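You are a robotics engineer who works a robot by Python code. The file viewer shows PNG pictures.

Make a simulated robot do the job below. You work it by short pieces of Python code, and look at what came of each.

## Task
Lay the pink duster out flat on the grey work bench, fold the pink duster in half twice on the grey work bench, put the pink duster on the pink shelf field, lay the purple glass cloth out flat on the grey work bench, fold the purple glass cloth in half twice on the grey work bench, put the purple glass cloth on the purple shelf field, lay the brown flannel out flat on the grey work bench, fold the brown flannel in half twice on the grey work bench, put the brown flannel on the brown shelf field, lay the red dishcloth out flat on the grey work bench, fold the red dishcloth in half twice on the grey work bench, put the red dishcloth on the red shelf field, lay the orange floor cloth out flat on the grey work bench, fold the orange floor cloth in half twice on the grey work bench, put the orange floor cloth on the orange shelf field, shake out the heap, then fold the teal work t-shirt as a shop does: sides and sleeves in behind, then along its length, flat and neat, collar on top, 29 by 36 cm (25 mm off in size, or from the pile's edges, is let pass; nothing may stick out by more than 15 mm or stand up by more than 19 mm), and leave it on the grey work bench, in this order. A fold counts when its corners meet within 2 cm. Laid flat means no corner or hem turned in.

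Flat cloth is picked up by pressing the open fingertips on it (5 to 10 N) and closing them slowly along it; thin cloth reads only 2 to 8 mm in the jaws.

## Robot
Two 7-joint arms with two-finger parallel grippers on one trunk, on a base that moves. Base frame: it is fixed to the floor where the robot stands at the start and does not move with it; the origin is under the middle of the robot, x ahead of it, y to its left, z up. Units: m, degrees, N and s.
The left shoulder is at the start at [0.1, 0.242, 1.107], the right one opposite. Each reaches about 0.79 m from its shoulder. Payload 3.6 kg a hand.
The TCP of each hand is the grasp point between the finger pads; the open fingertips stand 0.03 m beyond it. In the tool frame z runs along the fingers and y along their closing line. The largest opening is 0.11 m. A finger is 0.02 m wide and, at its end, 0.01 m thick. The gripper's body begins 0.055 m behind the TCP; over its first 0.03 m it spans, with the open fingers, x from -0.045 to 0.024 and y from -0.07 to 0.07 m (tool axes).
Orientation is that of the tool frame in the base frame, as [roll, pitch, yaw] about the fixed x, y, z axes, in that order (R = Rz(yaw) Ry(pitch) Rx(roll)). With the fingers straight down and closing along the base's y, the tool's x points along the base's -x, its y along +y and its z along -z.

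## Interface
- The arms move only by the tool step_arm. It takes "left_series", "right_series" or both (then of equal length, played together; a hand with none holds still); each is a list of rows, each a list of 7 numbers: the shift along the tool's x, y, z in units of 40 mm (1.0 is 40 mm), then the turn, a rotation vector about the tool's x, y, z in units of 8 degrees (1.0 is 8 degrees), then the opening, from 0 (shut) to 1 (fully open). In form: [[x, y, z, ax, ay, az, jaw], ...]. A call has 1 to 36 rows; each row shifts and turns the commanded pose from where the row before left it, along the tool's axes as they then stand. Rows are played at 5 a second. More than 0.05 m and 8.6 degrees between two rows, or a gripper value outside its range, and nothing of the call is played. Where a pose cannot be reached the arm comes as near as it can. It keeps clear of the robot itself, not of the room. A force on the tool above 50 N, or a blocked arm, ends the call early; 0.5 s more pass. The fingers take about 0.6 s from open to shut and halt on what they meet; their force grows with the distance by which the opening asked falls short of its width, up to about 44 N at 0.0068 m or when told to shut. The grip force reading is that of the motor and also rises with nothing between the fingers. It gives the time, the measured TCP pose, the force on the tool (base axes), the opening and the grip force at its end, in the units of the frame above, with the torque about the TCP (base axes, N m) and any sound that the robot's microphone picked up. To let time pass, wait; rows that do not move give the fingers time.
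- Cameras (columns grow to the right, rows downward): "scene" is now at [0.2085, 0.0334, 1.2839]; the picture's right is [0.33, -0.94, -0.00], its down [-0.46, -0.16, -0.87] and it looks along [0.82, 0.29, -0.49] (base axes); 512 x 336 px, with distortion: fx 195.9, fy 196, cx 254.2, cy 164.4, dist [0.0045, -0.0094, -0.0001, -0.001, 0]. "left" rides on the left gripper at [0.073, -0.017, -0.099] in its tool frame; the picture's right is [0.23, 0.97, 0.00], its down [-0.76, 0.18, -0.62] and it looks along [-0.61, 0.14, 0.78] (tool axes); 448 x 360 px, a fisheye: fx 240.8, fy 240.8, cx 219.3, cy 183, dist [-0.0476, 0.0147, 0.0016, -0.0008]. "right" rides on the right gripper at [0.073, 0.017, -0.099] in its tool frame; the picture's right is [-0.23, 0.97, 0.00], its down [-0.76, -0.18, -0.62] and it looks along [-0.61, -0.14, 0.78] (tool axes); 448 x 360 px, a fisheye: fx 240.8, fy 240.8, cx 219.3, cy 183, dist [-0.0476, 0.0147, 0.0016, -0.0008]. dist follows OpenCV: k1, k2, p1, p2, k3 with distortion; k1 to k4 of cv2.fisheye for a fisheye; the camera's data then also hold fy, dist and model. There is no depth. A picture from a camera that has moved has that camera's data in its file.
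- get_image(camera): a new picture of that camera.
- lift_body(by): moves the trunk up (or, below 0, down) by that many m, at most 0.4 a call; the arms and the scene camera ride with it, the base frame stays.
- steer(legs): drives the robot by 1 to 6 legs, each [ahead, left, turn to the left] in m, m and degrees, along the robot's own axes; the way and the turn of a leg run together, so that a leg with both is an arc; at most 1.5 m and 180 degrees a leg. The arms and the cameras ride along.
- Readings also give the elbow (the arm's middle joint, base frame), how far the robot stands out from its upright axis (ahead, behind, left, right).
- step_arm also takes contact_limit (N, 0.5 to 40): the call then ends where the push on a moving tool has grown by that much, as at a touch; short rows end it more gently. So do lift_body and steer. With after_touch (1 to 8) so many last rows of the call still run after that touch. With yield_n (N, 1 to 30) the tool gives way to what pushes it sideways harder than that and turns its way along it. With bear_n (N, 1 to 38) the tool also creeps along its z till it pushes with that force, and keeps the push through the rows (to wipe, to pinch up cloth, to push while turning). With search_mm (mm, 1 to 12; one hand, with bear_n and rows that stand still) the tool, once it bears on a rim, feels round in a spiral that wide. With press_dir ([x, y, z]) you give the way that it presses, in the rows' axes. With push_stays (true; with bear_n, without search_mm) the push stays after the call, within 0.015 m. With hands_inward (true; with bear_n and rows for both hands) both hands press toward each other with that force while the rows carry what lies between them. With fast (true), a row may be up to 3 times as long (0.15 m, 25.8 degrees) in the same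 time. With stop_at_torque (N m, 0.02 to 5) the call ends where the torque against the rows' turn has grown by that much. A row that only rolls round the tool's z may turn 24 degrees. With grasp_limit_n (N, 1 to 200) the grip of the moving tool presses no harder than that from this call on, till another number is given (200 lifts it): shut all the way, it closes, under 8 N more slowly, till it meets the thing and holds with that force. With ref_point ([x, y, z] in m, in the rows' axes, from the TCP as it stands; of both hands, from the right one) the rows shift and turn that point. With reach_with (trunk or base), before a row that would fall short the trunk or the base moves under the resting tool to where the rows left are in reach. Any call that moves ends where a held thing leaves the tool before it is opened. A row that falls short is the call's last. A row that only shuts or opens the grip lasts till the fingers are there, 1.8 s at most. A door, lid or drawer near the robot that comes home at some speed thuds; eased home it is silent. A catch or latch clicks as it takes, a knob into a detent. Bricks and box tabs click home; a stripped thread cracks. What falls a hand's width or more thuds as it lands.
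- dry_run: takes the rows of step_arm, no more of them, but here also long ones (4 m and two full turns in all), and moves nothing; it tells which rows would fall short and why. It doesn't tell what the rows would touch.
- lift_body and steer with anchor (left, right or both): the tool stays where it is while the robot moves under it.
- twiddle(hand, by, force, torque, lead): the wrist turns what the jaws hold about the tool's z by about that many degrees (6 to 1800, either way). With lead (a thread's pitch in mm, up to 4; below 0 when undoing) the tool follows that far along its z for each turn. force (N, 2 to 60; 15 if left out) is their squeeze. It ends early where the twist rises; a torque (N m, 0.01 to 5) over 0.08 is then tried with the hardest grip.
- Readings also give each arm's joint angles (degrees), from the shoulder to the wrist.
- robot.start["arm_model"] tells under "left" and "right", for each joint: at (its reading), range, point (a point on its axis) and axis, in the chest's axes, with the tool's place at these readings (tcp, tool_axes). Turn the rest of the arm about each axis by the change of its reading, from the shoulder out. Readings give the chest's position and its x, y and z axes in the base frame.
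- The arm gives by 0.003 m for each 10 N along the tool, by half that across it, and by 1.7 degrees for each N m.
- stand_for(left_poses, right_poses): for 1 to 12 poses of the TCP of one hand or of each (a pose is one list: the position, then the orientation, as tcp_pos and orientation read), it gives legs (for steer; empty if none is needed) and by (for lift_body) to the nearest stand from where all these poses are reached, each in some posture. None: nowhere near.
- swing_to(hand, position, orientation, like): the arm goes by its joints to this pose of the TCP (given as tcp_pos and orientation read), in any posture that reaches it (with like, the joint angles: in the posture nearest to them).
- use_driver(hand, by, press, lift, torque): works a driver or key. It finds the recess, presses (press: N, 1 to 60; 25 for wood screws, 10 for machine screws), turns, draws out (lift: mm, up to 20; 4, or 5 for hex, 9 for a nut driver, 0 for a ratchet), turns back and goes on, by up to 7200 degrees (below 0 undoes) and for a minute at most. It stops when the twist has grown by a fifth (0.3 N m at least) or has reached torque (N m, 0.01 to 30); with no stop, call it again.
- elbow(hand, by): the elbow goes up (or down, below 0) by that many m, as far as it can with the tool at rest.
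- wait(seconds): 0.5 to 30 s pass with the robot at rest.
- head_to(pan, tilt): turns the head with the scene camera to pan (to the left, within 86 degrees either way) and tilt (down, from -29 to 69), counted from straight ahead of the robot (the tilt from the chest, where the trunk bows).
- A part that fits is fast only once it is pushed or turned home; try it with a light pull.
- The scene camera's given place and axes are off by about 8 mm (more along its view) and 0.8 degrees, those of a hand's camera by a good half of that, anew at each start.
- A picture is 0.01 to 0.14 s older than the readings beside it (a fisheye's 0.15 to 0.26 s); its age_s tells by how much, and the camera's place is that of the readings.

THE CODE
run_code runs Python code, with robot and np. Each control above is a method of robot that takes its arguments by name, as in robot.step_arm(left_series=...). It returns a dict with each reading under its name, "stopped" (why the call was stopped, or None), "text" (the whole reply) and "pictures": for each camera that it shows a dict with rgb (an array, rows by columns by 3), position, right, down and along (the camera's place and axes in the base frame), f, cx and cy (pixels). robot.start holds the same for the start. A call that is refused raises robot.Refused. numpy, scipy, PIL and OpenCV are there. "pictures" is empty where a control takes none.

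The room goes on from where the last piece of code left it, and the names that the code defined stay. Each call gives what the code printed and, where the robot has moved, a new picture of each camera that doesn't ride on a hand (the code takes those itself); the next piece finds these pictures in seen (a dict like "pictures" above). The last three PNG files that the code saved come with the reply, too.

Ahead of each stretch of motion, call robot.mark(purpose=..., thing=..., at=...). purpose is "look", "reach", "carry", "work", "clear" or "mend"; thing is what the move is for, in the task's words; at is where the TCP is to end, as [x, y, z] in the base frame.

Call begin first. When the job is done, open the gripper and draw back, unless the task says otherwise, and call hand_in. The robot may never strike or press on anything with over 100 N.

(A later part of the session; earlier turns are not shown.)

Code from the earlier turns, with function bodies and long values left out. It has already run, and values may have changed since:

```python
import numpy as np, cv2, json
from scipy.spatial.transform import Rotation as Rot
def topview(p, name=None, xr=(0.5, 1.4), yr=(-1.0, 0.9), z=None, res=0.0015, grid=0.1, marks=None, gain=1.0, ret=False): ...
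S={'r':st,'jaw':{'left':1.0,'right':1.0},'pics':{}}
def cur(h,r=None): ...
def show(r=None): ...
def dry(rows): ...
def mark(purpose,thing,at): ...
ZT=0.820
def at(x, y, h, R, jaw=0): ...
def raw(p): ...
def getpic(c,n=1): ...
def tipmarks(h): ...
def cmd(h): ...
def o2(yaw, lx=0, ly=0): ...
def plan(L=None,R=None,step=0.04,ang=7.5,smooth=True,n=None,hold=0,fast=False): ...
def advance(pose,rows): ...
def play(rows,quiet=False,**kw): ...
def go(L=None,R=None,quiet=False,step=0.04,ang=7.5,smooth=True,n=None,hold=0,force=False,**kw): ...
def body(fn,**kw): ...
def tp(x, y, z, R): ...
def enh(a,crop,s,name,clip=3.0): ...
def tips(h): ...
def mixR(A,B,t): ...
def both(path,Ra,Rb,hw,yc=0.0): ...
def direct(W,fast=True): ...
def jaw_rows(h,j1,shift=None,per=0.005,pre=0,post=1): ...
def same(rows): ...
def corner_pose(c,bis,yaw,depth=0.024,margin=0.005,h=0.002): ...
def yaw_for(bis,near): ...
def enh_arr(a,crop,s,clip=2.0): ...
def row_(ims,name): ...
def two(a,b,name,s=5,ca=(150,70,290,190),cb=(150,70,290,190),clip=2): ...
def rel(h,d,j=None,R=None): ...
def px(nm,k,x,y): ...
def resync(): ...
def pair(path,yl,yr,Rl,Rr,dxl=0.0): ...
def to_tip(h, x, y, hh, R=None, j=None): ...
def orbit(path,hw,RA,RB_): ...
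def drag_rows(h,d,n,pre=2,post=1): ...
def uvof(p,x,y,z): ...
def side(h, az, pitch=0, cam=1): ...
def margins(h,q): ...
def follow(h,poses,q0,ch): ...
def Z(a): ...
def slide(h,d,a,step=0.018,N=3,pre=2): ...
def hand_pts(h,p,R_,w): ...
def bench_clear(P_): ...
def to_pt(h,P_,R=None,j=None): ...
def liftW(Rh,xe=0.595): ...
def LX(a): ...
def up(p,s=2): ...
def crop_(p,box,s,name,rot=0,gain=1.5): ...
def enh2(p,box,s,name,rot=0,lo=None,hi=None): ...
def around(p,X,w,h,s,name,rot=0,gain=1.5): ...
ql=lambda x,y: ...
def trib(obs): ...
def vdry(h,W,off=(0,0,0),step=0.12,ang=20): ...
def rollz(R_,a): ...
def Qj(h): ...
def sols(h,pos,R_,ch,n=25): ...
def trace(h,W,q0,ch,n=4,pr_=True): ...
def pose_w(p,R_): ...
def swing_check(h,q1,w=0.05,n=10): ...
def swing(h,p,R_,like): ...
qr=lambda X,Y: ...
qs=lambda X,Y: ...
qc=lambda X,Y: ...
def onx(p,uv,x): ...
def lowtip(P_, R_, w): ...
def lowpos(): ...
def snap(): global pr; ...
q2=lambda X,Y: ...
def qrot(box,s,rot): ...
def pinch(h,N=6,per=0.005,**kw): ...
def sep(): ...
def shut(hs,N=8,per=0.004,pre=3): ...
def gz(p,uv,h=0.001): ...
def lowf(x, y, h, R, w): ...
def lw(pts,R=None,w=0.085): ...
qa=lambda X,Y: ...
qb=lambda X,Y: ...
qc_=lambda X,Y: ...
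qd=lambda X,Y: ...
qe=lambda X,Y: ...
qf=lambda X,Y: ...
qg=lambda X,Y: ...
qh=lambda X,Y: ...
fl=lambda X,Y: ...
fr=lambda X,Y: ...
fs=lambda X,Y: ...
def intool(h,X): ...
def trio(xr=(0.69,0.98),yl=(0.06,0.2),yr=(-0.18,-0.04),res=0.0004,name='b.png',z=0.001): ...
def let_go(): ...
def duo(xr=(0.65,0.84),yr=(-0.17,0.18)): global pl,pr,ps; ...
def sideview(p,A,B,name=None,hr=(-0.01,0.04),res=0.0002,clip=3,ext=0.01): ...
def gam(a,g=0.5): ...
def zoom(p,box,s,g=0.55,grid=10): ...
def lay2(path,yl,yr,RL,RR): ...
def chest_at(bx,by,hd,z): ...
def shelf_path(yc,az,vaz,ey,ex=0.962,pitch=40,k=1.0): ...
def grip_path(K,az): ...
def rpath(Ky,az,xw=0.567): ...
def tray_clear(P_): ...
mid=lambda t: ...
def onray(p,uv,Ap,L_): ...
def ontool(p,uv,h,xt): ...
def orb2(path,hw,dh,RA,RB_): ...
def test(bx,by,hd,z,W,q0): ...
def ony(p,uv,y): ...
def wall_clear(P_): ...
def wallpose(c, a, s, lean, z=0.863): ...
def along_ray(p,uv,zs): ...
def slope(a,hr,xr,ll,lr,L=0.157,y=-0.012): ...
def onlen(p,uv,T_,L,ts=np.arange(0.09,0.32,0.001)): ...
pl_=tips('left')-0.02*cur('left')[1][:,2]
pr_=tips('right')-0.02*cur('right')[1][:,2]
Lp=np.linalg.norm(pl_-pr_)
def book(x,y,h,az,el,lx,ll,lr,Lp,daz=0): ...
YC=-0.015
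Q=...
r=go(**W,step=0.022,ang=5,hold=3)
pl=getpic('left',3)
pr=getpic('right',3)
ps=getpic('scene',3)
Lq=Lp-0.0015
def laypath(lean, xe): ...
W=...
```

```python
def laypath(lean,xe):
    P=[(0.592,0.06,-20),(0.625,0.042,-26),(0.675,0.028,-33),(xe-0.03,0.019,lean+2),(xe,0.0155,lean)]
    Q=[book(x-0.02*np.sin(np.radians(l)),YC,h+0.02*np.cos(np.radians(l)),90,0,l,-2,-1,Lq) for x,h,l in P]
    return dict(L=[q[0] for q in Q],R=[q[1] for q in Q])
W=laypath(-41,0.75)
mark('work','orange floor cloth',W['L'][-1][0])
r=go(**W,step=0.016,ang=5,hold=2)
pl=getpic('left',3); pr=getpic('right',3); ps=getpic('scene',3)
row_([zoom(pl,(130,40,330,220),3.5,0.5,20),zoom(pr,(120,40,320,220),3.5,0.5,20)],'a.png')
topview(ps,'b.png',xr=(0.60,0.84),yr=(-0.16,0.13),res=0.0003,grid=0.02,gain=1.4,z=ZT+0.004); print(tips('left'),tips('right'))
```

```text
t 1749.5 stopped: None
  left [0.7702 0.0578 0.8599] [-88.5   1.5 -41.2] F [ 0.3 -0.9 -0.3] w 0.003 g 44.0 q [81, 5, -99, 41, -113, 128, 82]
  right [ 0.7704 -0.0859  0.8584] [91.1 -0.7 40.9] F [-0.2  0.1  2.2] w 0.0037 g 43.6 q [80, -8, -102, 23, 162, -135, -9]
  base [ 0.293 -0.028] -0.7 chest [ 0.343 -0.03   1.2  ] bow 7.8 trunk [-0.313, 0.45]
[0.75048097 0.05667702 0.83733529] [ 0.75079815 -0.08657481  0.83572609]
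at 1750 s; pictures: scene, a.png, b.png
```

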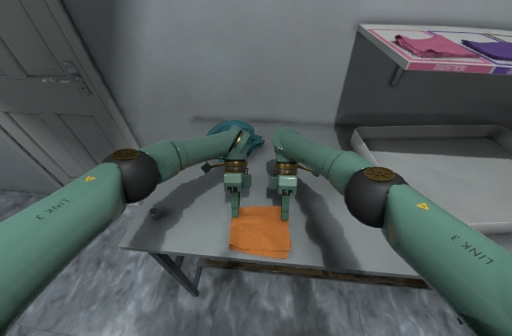

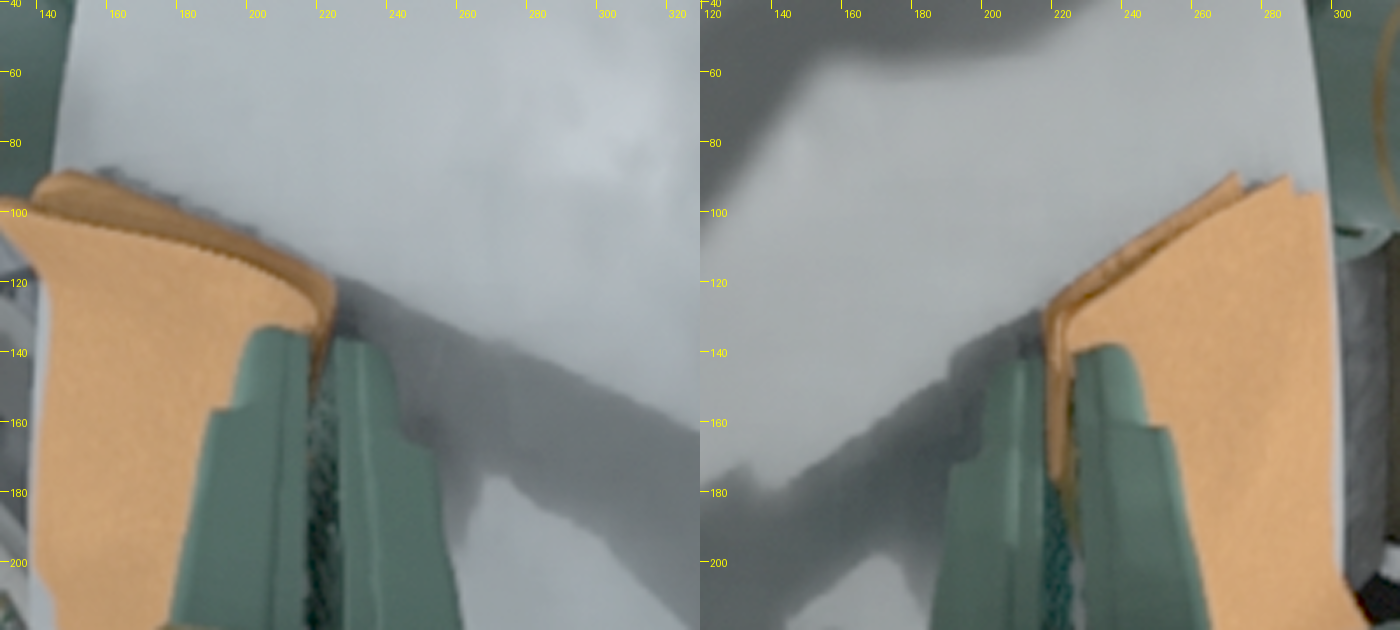

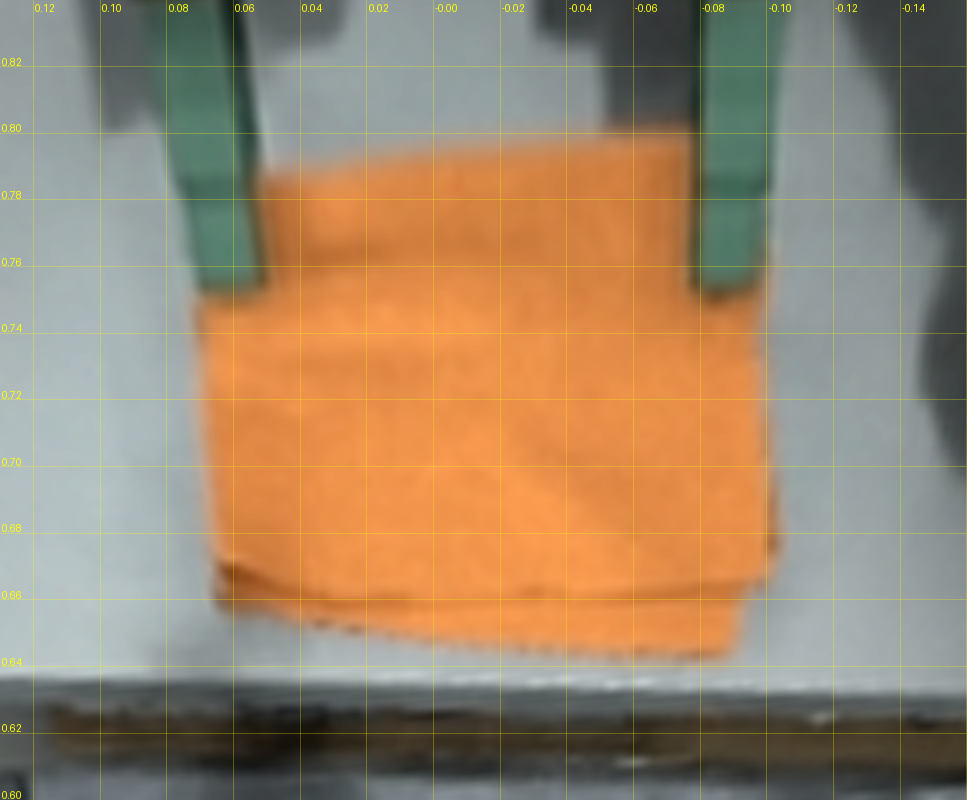

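```python
pr=getpic('right',10); pl=getpic('left',10)
zoom(pr,(205,75,315,190),9,0.5,10).save('a.png')
zoom(pl,(115,70,235,170),8,0.5,10).save('c.png')
topview(pr,'b.png',xr=(0.62,0.78),yr=(-0.13,0.0),res=0.0002,grid=0.01,gain=1.7,z=ZT+0.003)
```

```text
at 1750 s; pictures: a.png, c.png, b.png
```

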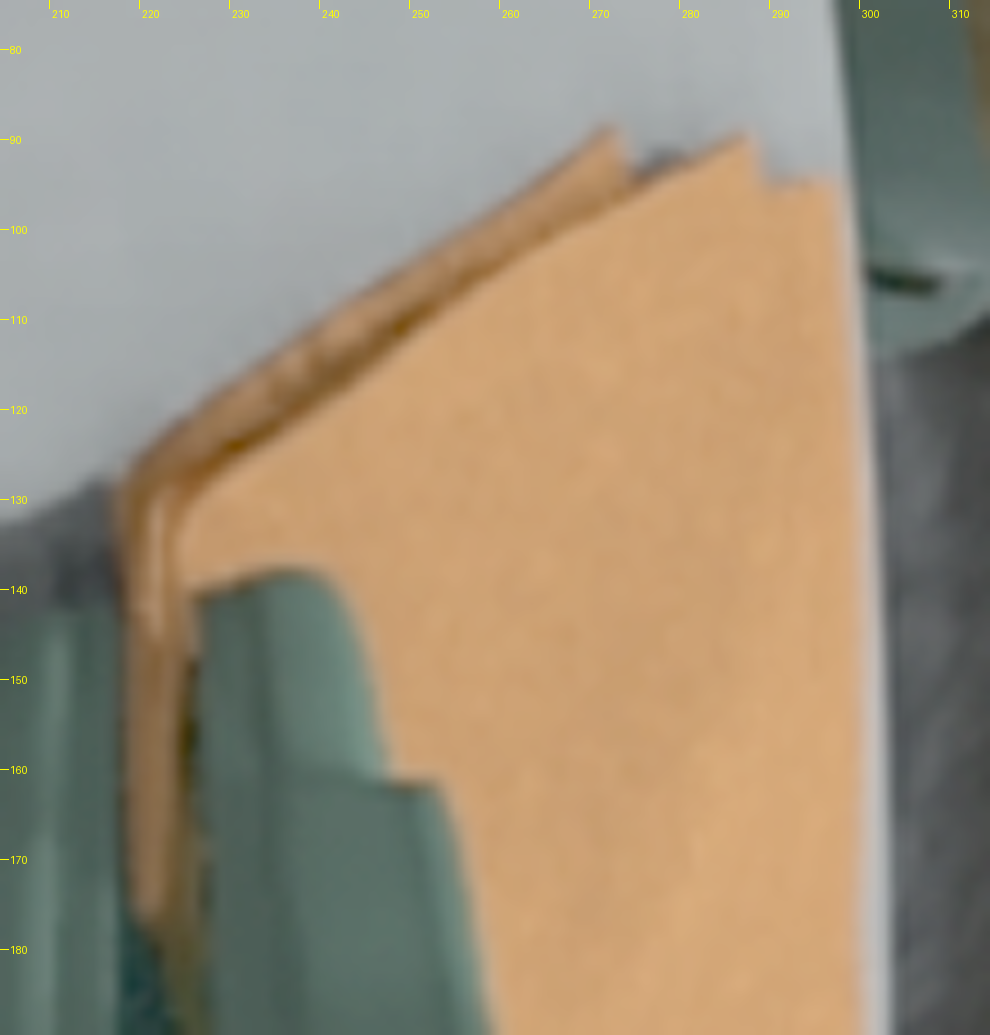

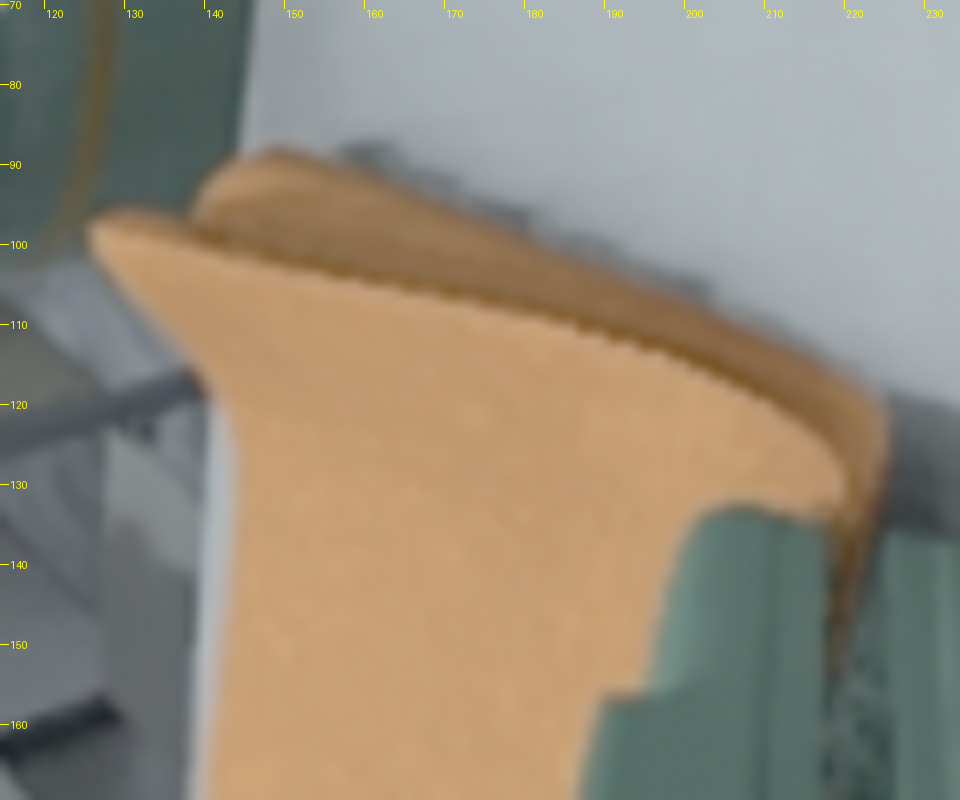

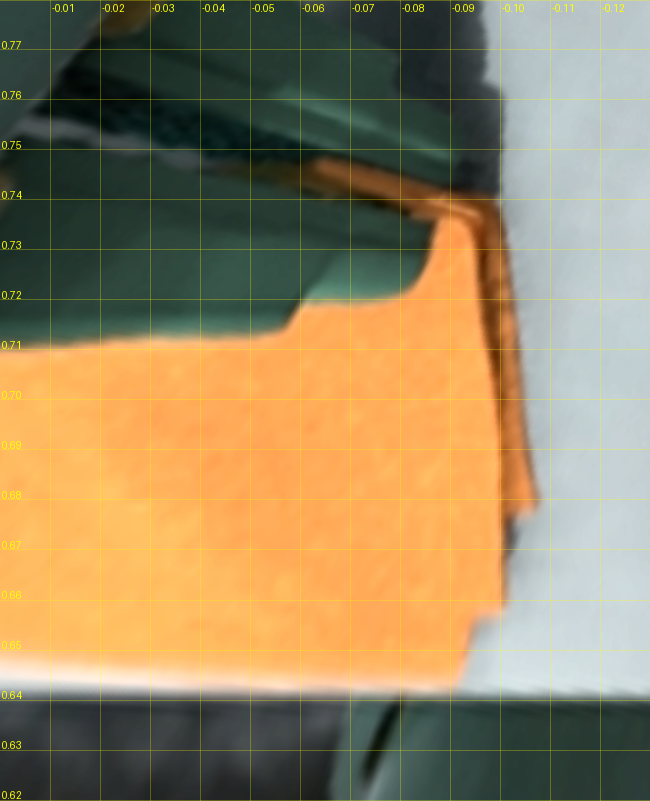

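```python
mark('clear','orange floor cloth',cur('left')[0]+[0,0.05,0.03])
jo=0.125
go(L=[rel('left',(0.001,-0.0005,0.0005),jo)],R=[rel('right',(0.001,0.0005,0.0015),jo)],hold=1,quiet=True)
go(L=[rel('left',(0.002,0.03,0.0)),rel('left',(0.0,0.04,0.012)),(at(0.75,0.105,0.05,o2(262,-20),0.1),o2(262,-20),0.1)],
   R=[rel('right',(0.002,-0.03,0.0)),rel('right',(0.0,-0.04,0.012)),(at(0.745,-0.135,0.04,o2(90,-20),0.1),o2(90,-20),0.1)],step=0.012,hold=3)
pl=getpic('left',6); pr=getpic('right',8); ps=getpic('scene',4)
row_([zoom(pl,(100,60,330,260),3,0.5,20),zoom(pr,(130,60,360,260),3,0.5,20)],'a.png')
trio(xr=(0.62,0.83),yl=(-0.02,0.10),yr=(-0.13,0.0),res=0.0003,z=0.004); print(tips('left'),tips('right'))
```

```text
t 1753.0 stopped: None
  left [0.7615 0.1074 0.9065] [-97.4   2.8 -19.8] F [ 0.3 -0.3 -0.4] w 0.0118 g 0.1 q [85, 28, -91, 84, -121, 114, 101]
  right [ 0.7556 -0.1349  0.8944] [90.   0.3 20.1] F [ 0.5 -0.   1.2] w 0.0119 g 0.1 q [81, 22, -87, 81, 131, -116, 7]
  base [ 0.293 -0.028] -0.7 chest [ 0.343 -0.029  1.199] bow 7.9 trunk [-0.313, 0.45]
[0.75122129 0.10731887 0.87830728] [ 0.7452602  -0.13471103  0.86622756]
at 1753 s; pictures: scene, a.png, b.png
```

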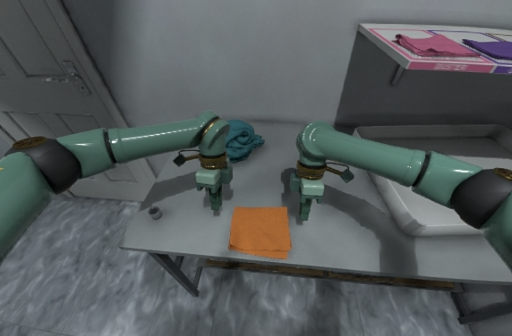

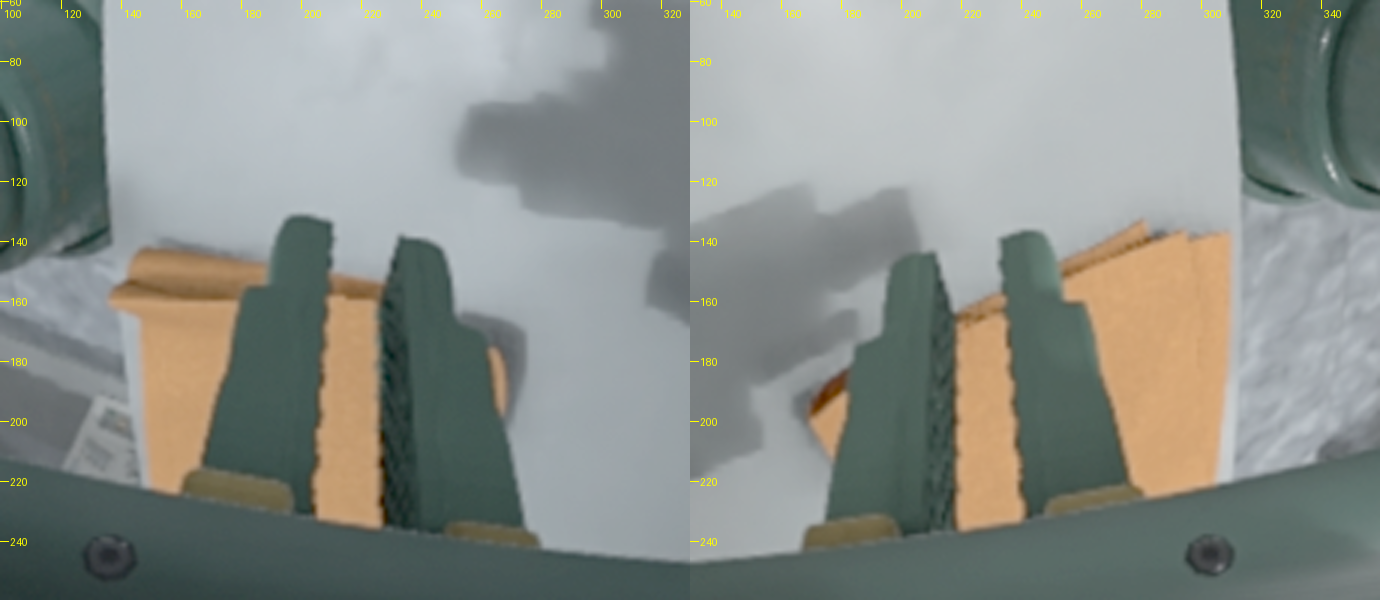

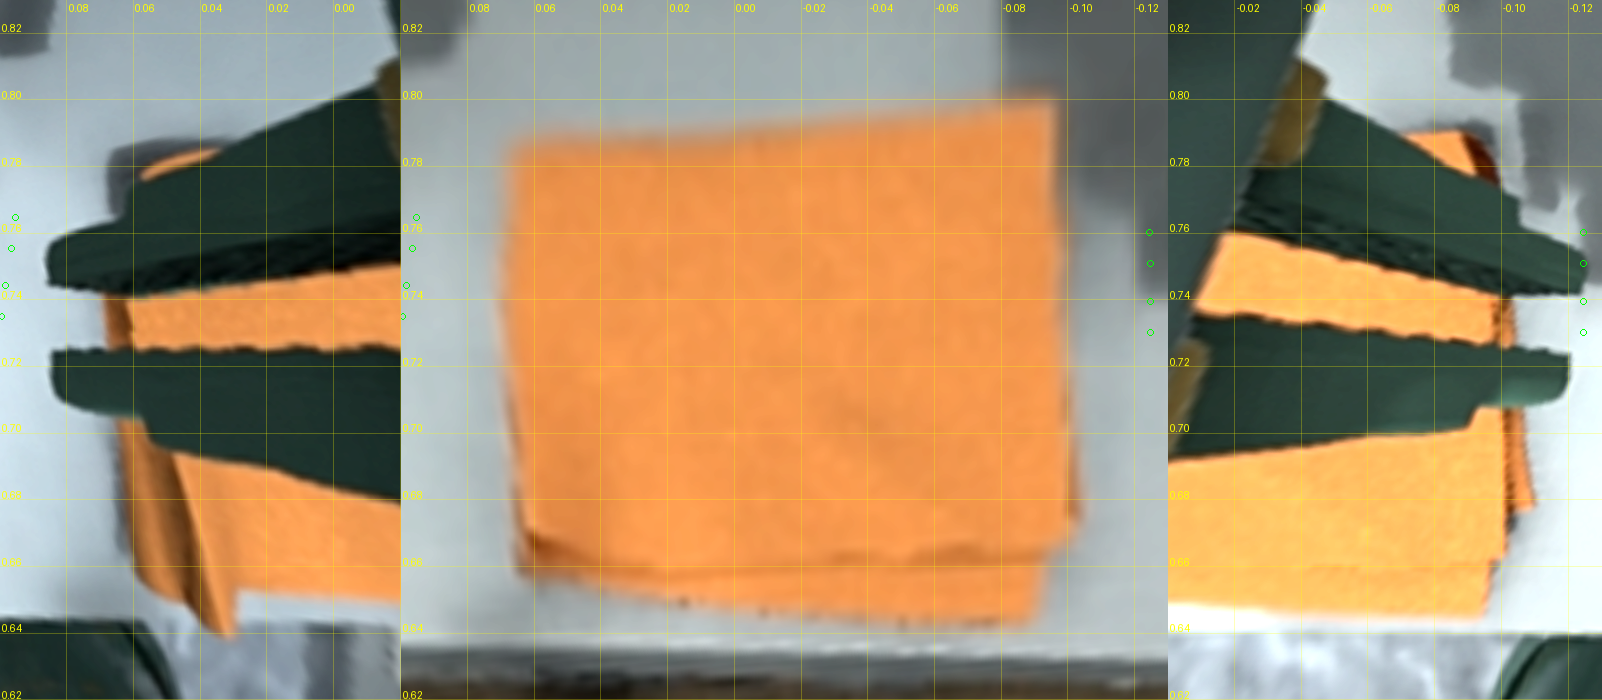

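```python
pr=getpic('right',16); pl=getpic('left',12); ps=getpic('scene',12)
zoom(pr,(245,122,320,175),14,0.6,5).save('a.png')
zoom(pl,(128,132,200,180),14,0.6,5).save('c.png')
zoom(ps,(222,200,300,265),14,0.8,5).save('b.png')
```

```text
at 1753 s; pictures: a.png, c.png, b.png
```

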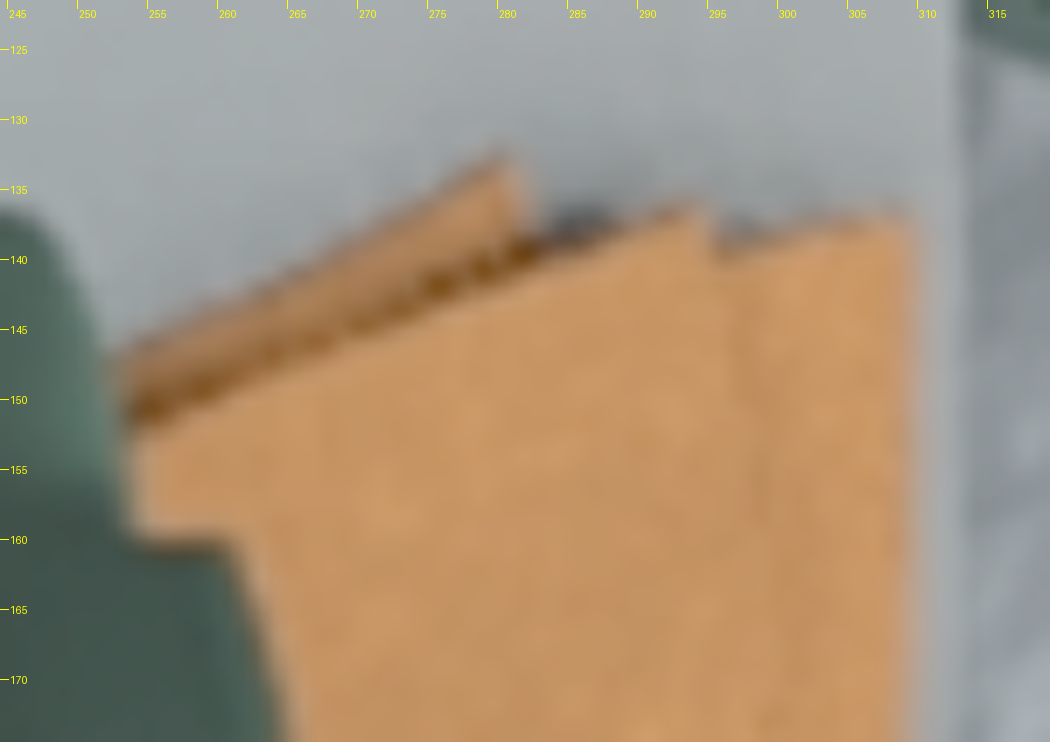

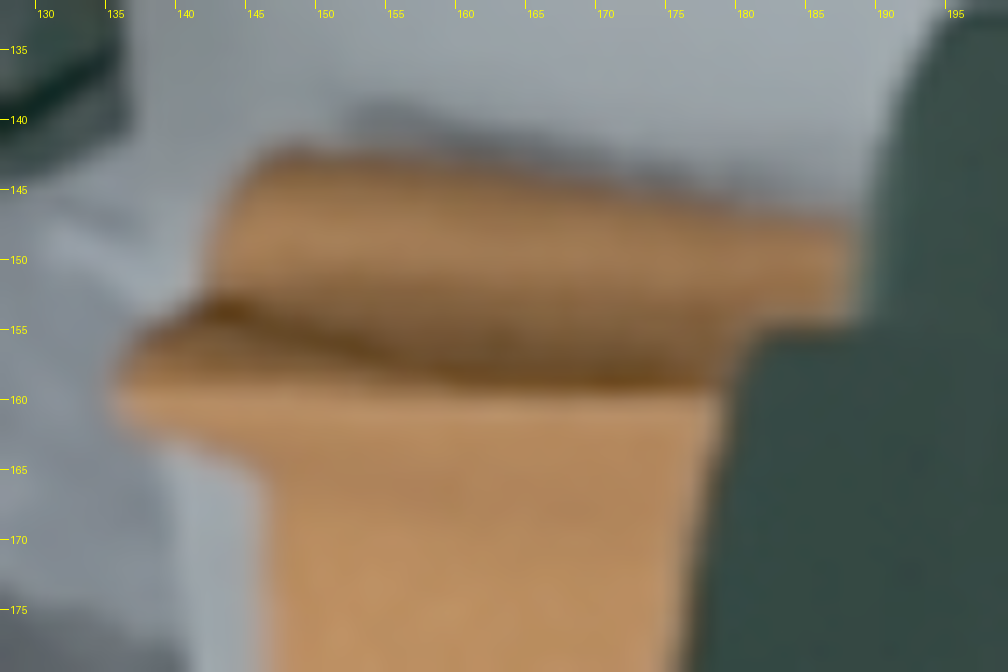

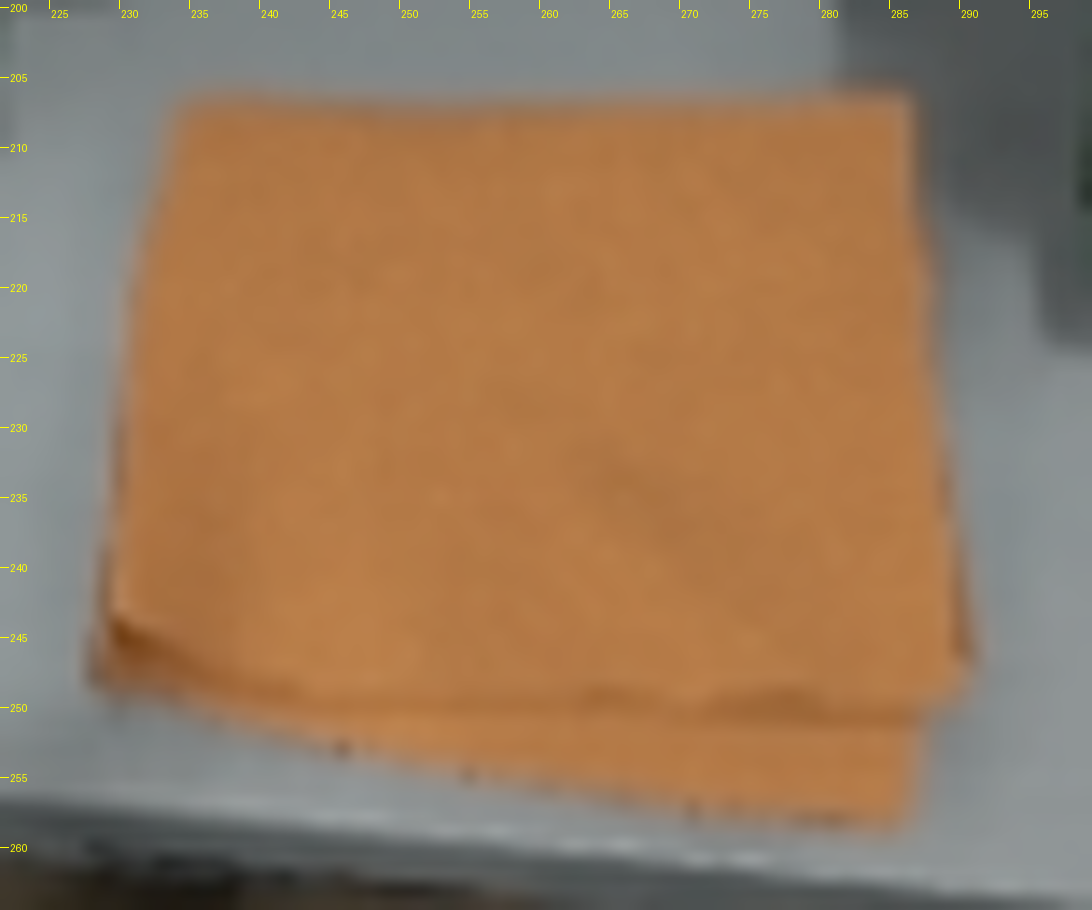

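```python
print(gz(pr,(280.7,132.3),0.001),gz(pr,(294.3,136),0.005),gz(pr,(309,136.8),0.002),gz(pr,(168.5,197),0.008))
Rl=o2(190,-8); jl=0.028/0.11; Rr=o2(90,-7)
Lw=[(at(0.80,0.05,0.06,o2(235,-14),jl),o2(235,-14),jl),(at(0.815,-0.045,0.04,Rl,jl),Rl,jl),(at(0.810,-0.062,0.012,Rl,jl),Rl,jl)]
Rw=[(at(0.70,-0.125,0.045,o2(90,-14),0.05),o2(90,-14),0.05),(at(0.65,-0.095,0.03,Rr,0),Rr,0),(at(0.642,-0.084,0.012,Rr,0),Rr,0)]
mark('mend','orange floor cloth',Rw[-1][0])
go(L=Lw,R=Rw,step=0.03,hold=1)
pl=getpic('left',6); pr=getpic('right',8); ps=getpic('scene',4)
row_([zoom(pl,(130,80,330,240),3.5,0.5,20),zoom(pr,(110,80,310,240),3.5,0.5,20)],'a.png')
trio(xr=(0.62,0.83),yl=(-0.13,0.02),yr=(-0.13,0.0),res=0.0003,z=0.004); print(tips('left'),tips('right'))
```

```text
[[ 0.67635323 -0.10846785  0.821     ]] [[ 0.66419436 -0.10206743  0.825     ]] [[ 0.64420267 -0.09296741  0.822     ]] [[ 0.78988883 -0.09345937  0.828     ]]
t 1756.0 stopped: None
  left [ 0.8123 -0.0611  0.8631] [-169.8    7.8   -1.6] F [-0.5 -0.3 -0.3] w 0.0283 g 0.0 q [85, -4, -98, 51, -118, 97, 37]
  right [ 0.6454 -0.0843  0.8629] [90.2  0.1  6.9] F [-0.6 -0.4 -0.5] w 0.0 g 34.1 q [76, 23, -94, 111, 106, -104, 31]
  base [ 0.293 -0.028] -0.7 chest [ 0.343 -0.029  1.199] bow 7.9 trunk [-0.313, 0.45]
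[ 0.80812336 -0.06102659  0.83338915] [ 0.64177106 -0.08423816  0.83311733]
at 1756 s; pictures: scene, a.png, b.png
```

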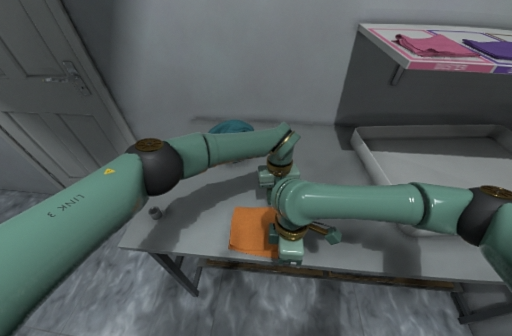

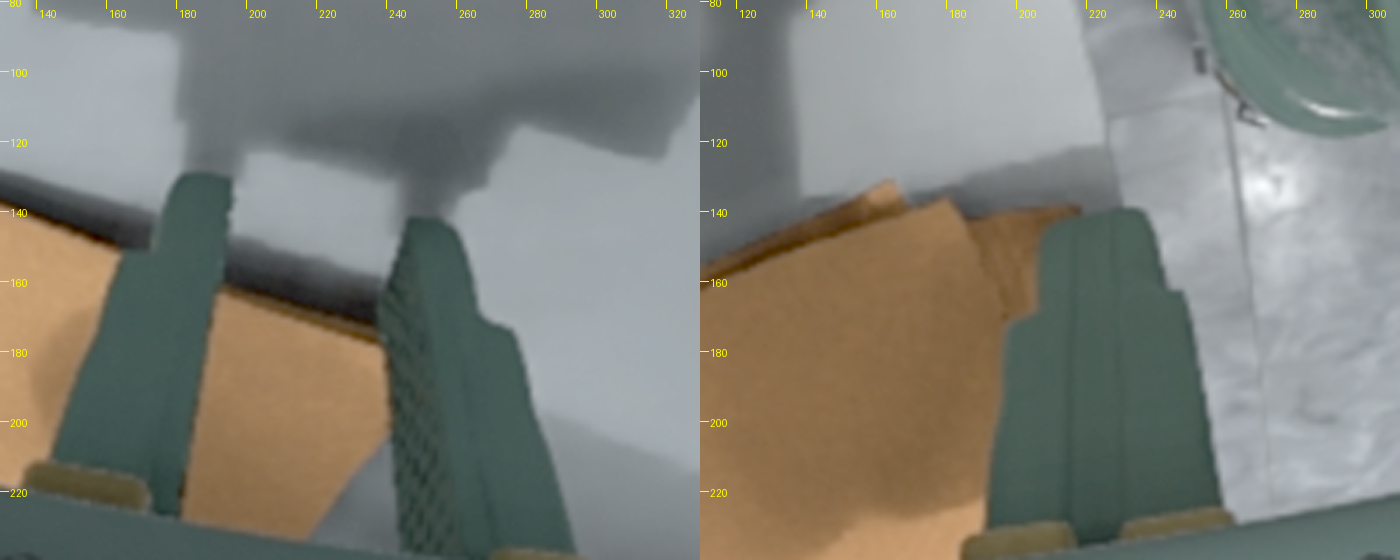

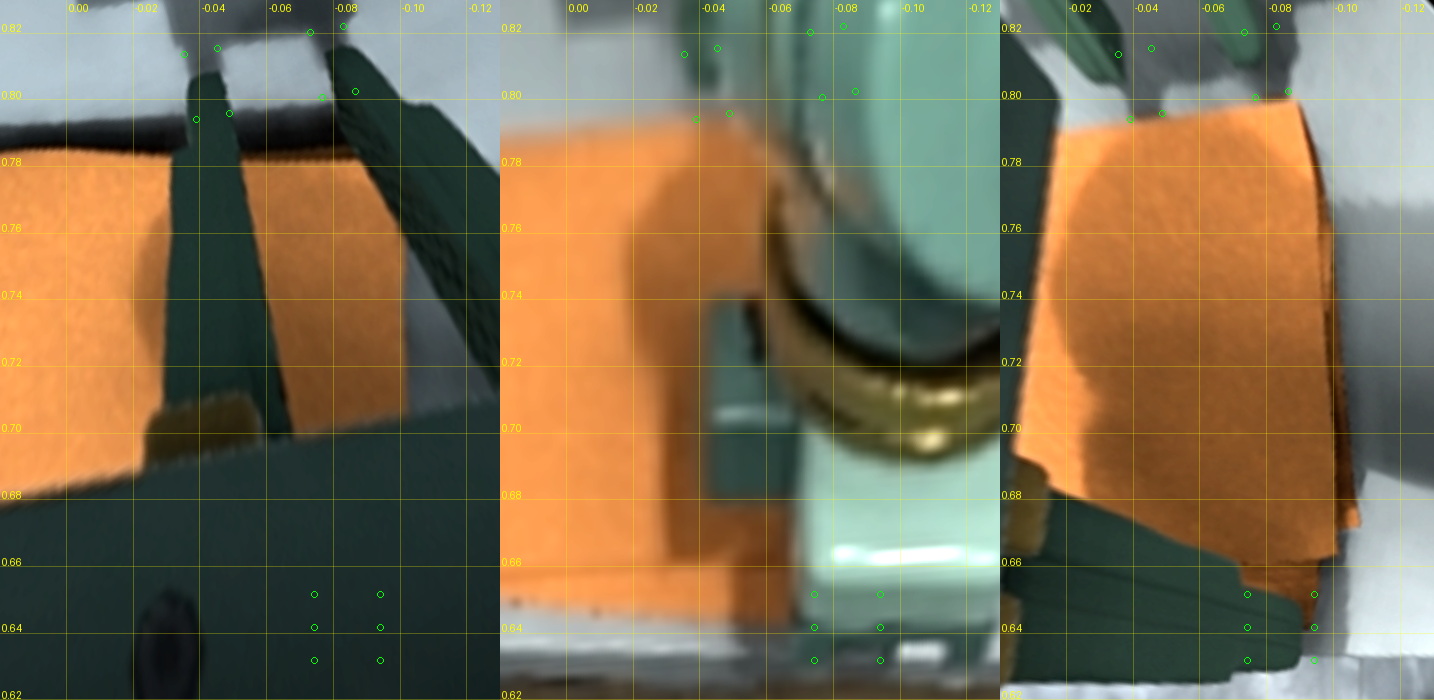

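```python
go(L=[to_tip('left',0.7975,-0.063,0.0012)],R=[to_tip('right',0.642,-0.085,0.003)],step=0.008,quiet=True)
r=slide('right',(0.023,-0.009),6,step=0.005,N=2.5,pre=4)
pl=getpic('left',6); pr=getpic('right',8); ps=getpic('scene',4)
row_([zoom(pl,(130,80,330,240),3.5,0.5,20),zoom(pr,(110,80,310,240),3.5,0.5,20)],'a.png')
trio(xr=(0.62,0.83),yl=(-0.13,0.02),yr=(-0.13,0.0),res=0.0003,z=0.004); print(tips('left'),tips('right'))
```

```text
t 1759.3 stopped: None
  left [ 0.8038 -0.0623  0.8523] [-169.8    7.8   -1.6] F [-0.6 -0.3 -0.7] w 0.0283 g 0.0 q [84, -4, -99, 54, -119, 96, 39]
  right [ 0.669  -0.0944  0.8544] [96.1  0.3  6.9] F [-0.5  0.3  2.1] w 0.0 g 34.1 q [75, 24, -92, 107, 106, -104, 20]
  base [ 0.293 -0.028] -0.7 chest [ 0.343 -0.029  1.199] bow 7.9 trunk [-0.313, 0.45]
[ 0.79963463 -0.06220615  0.82258915] [ 0.66543461 -0.09466155  0.82461769]
at 1759 s; pictures: scene, a.png, b.png
```

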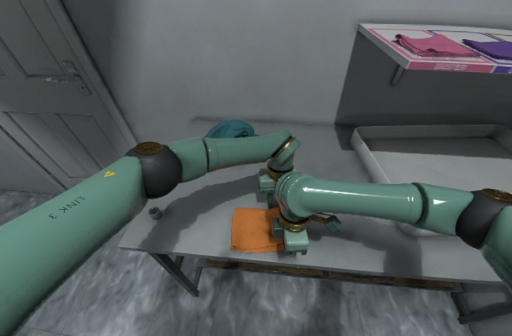

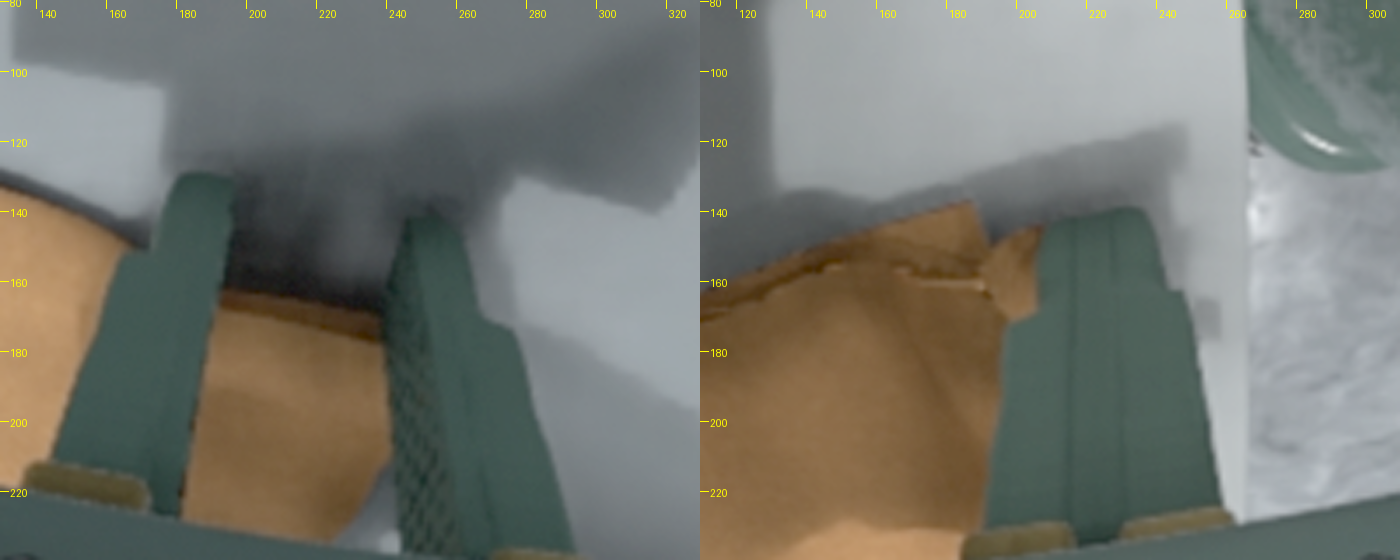

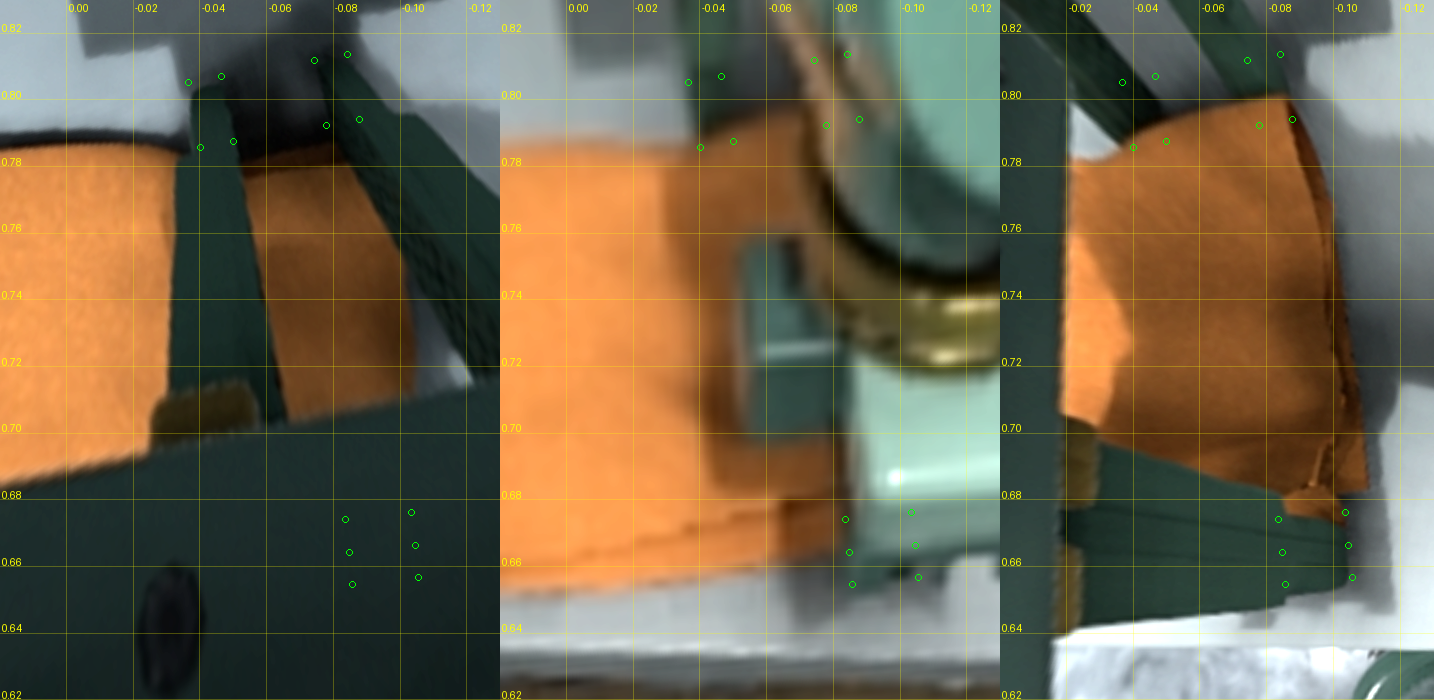

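```python
zoom(pr,(110,120,230,200),10,0.45,10).save('c.png')
S['cmd'].pop('right',None)
go(R=[rel('right',(-0.001,0,0.008)),(at(0.65,-0.10,0.022,o2(94,-4),0.0),o2(94,-4),0.0),(at(0.64,-0.115,0.022,o2(92,0),0.0),o2(92,0),0.0)],step=0.012,hold=3)
pl=getpic('left',6); pr=getpic('right',12); ps=getpic('scene',6)
zoom(pr,(90,120,230,220),9,0.45,10).save('a.png')
trio(xr=(0.62,0.83),yl=(-0.13,0.08),yr=(-0.13,0.0),res=0.0003,z=0.004); print(tips('left'),tips('right'))
```

```text
t 1760.8 stopped: None
  left [ 0.8038 -0.0625  0.8523] [-169.8    7.8   -1.6] F [ 0.3 -0.4  0.9] w 0.0283 g 0.1 q [84, -4, -98, 54, -119, 96, 39]
  right [ 0.6398 -0.114   0.8705] [92.  -0.   0.1] F [-0.5  0.5  0.2] w 0.0 g 34.1 q [77, 30, -95, 121, 99, -105, 33]
  base [ 0.293 -0.028] -0.7 chest [ 0.343 -0.029  1.199] bow 7.9 trunk [-0.312, 0.451]
[ 0.79964597 -0.06234712  0.82258915] [ 0.63970052 -0.11402965  0.84050005]
at 1761 s; pictures: scene, c.png, a.png, b.png
```

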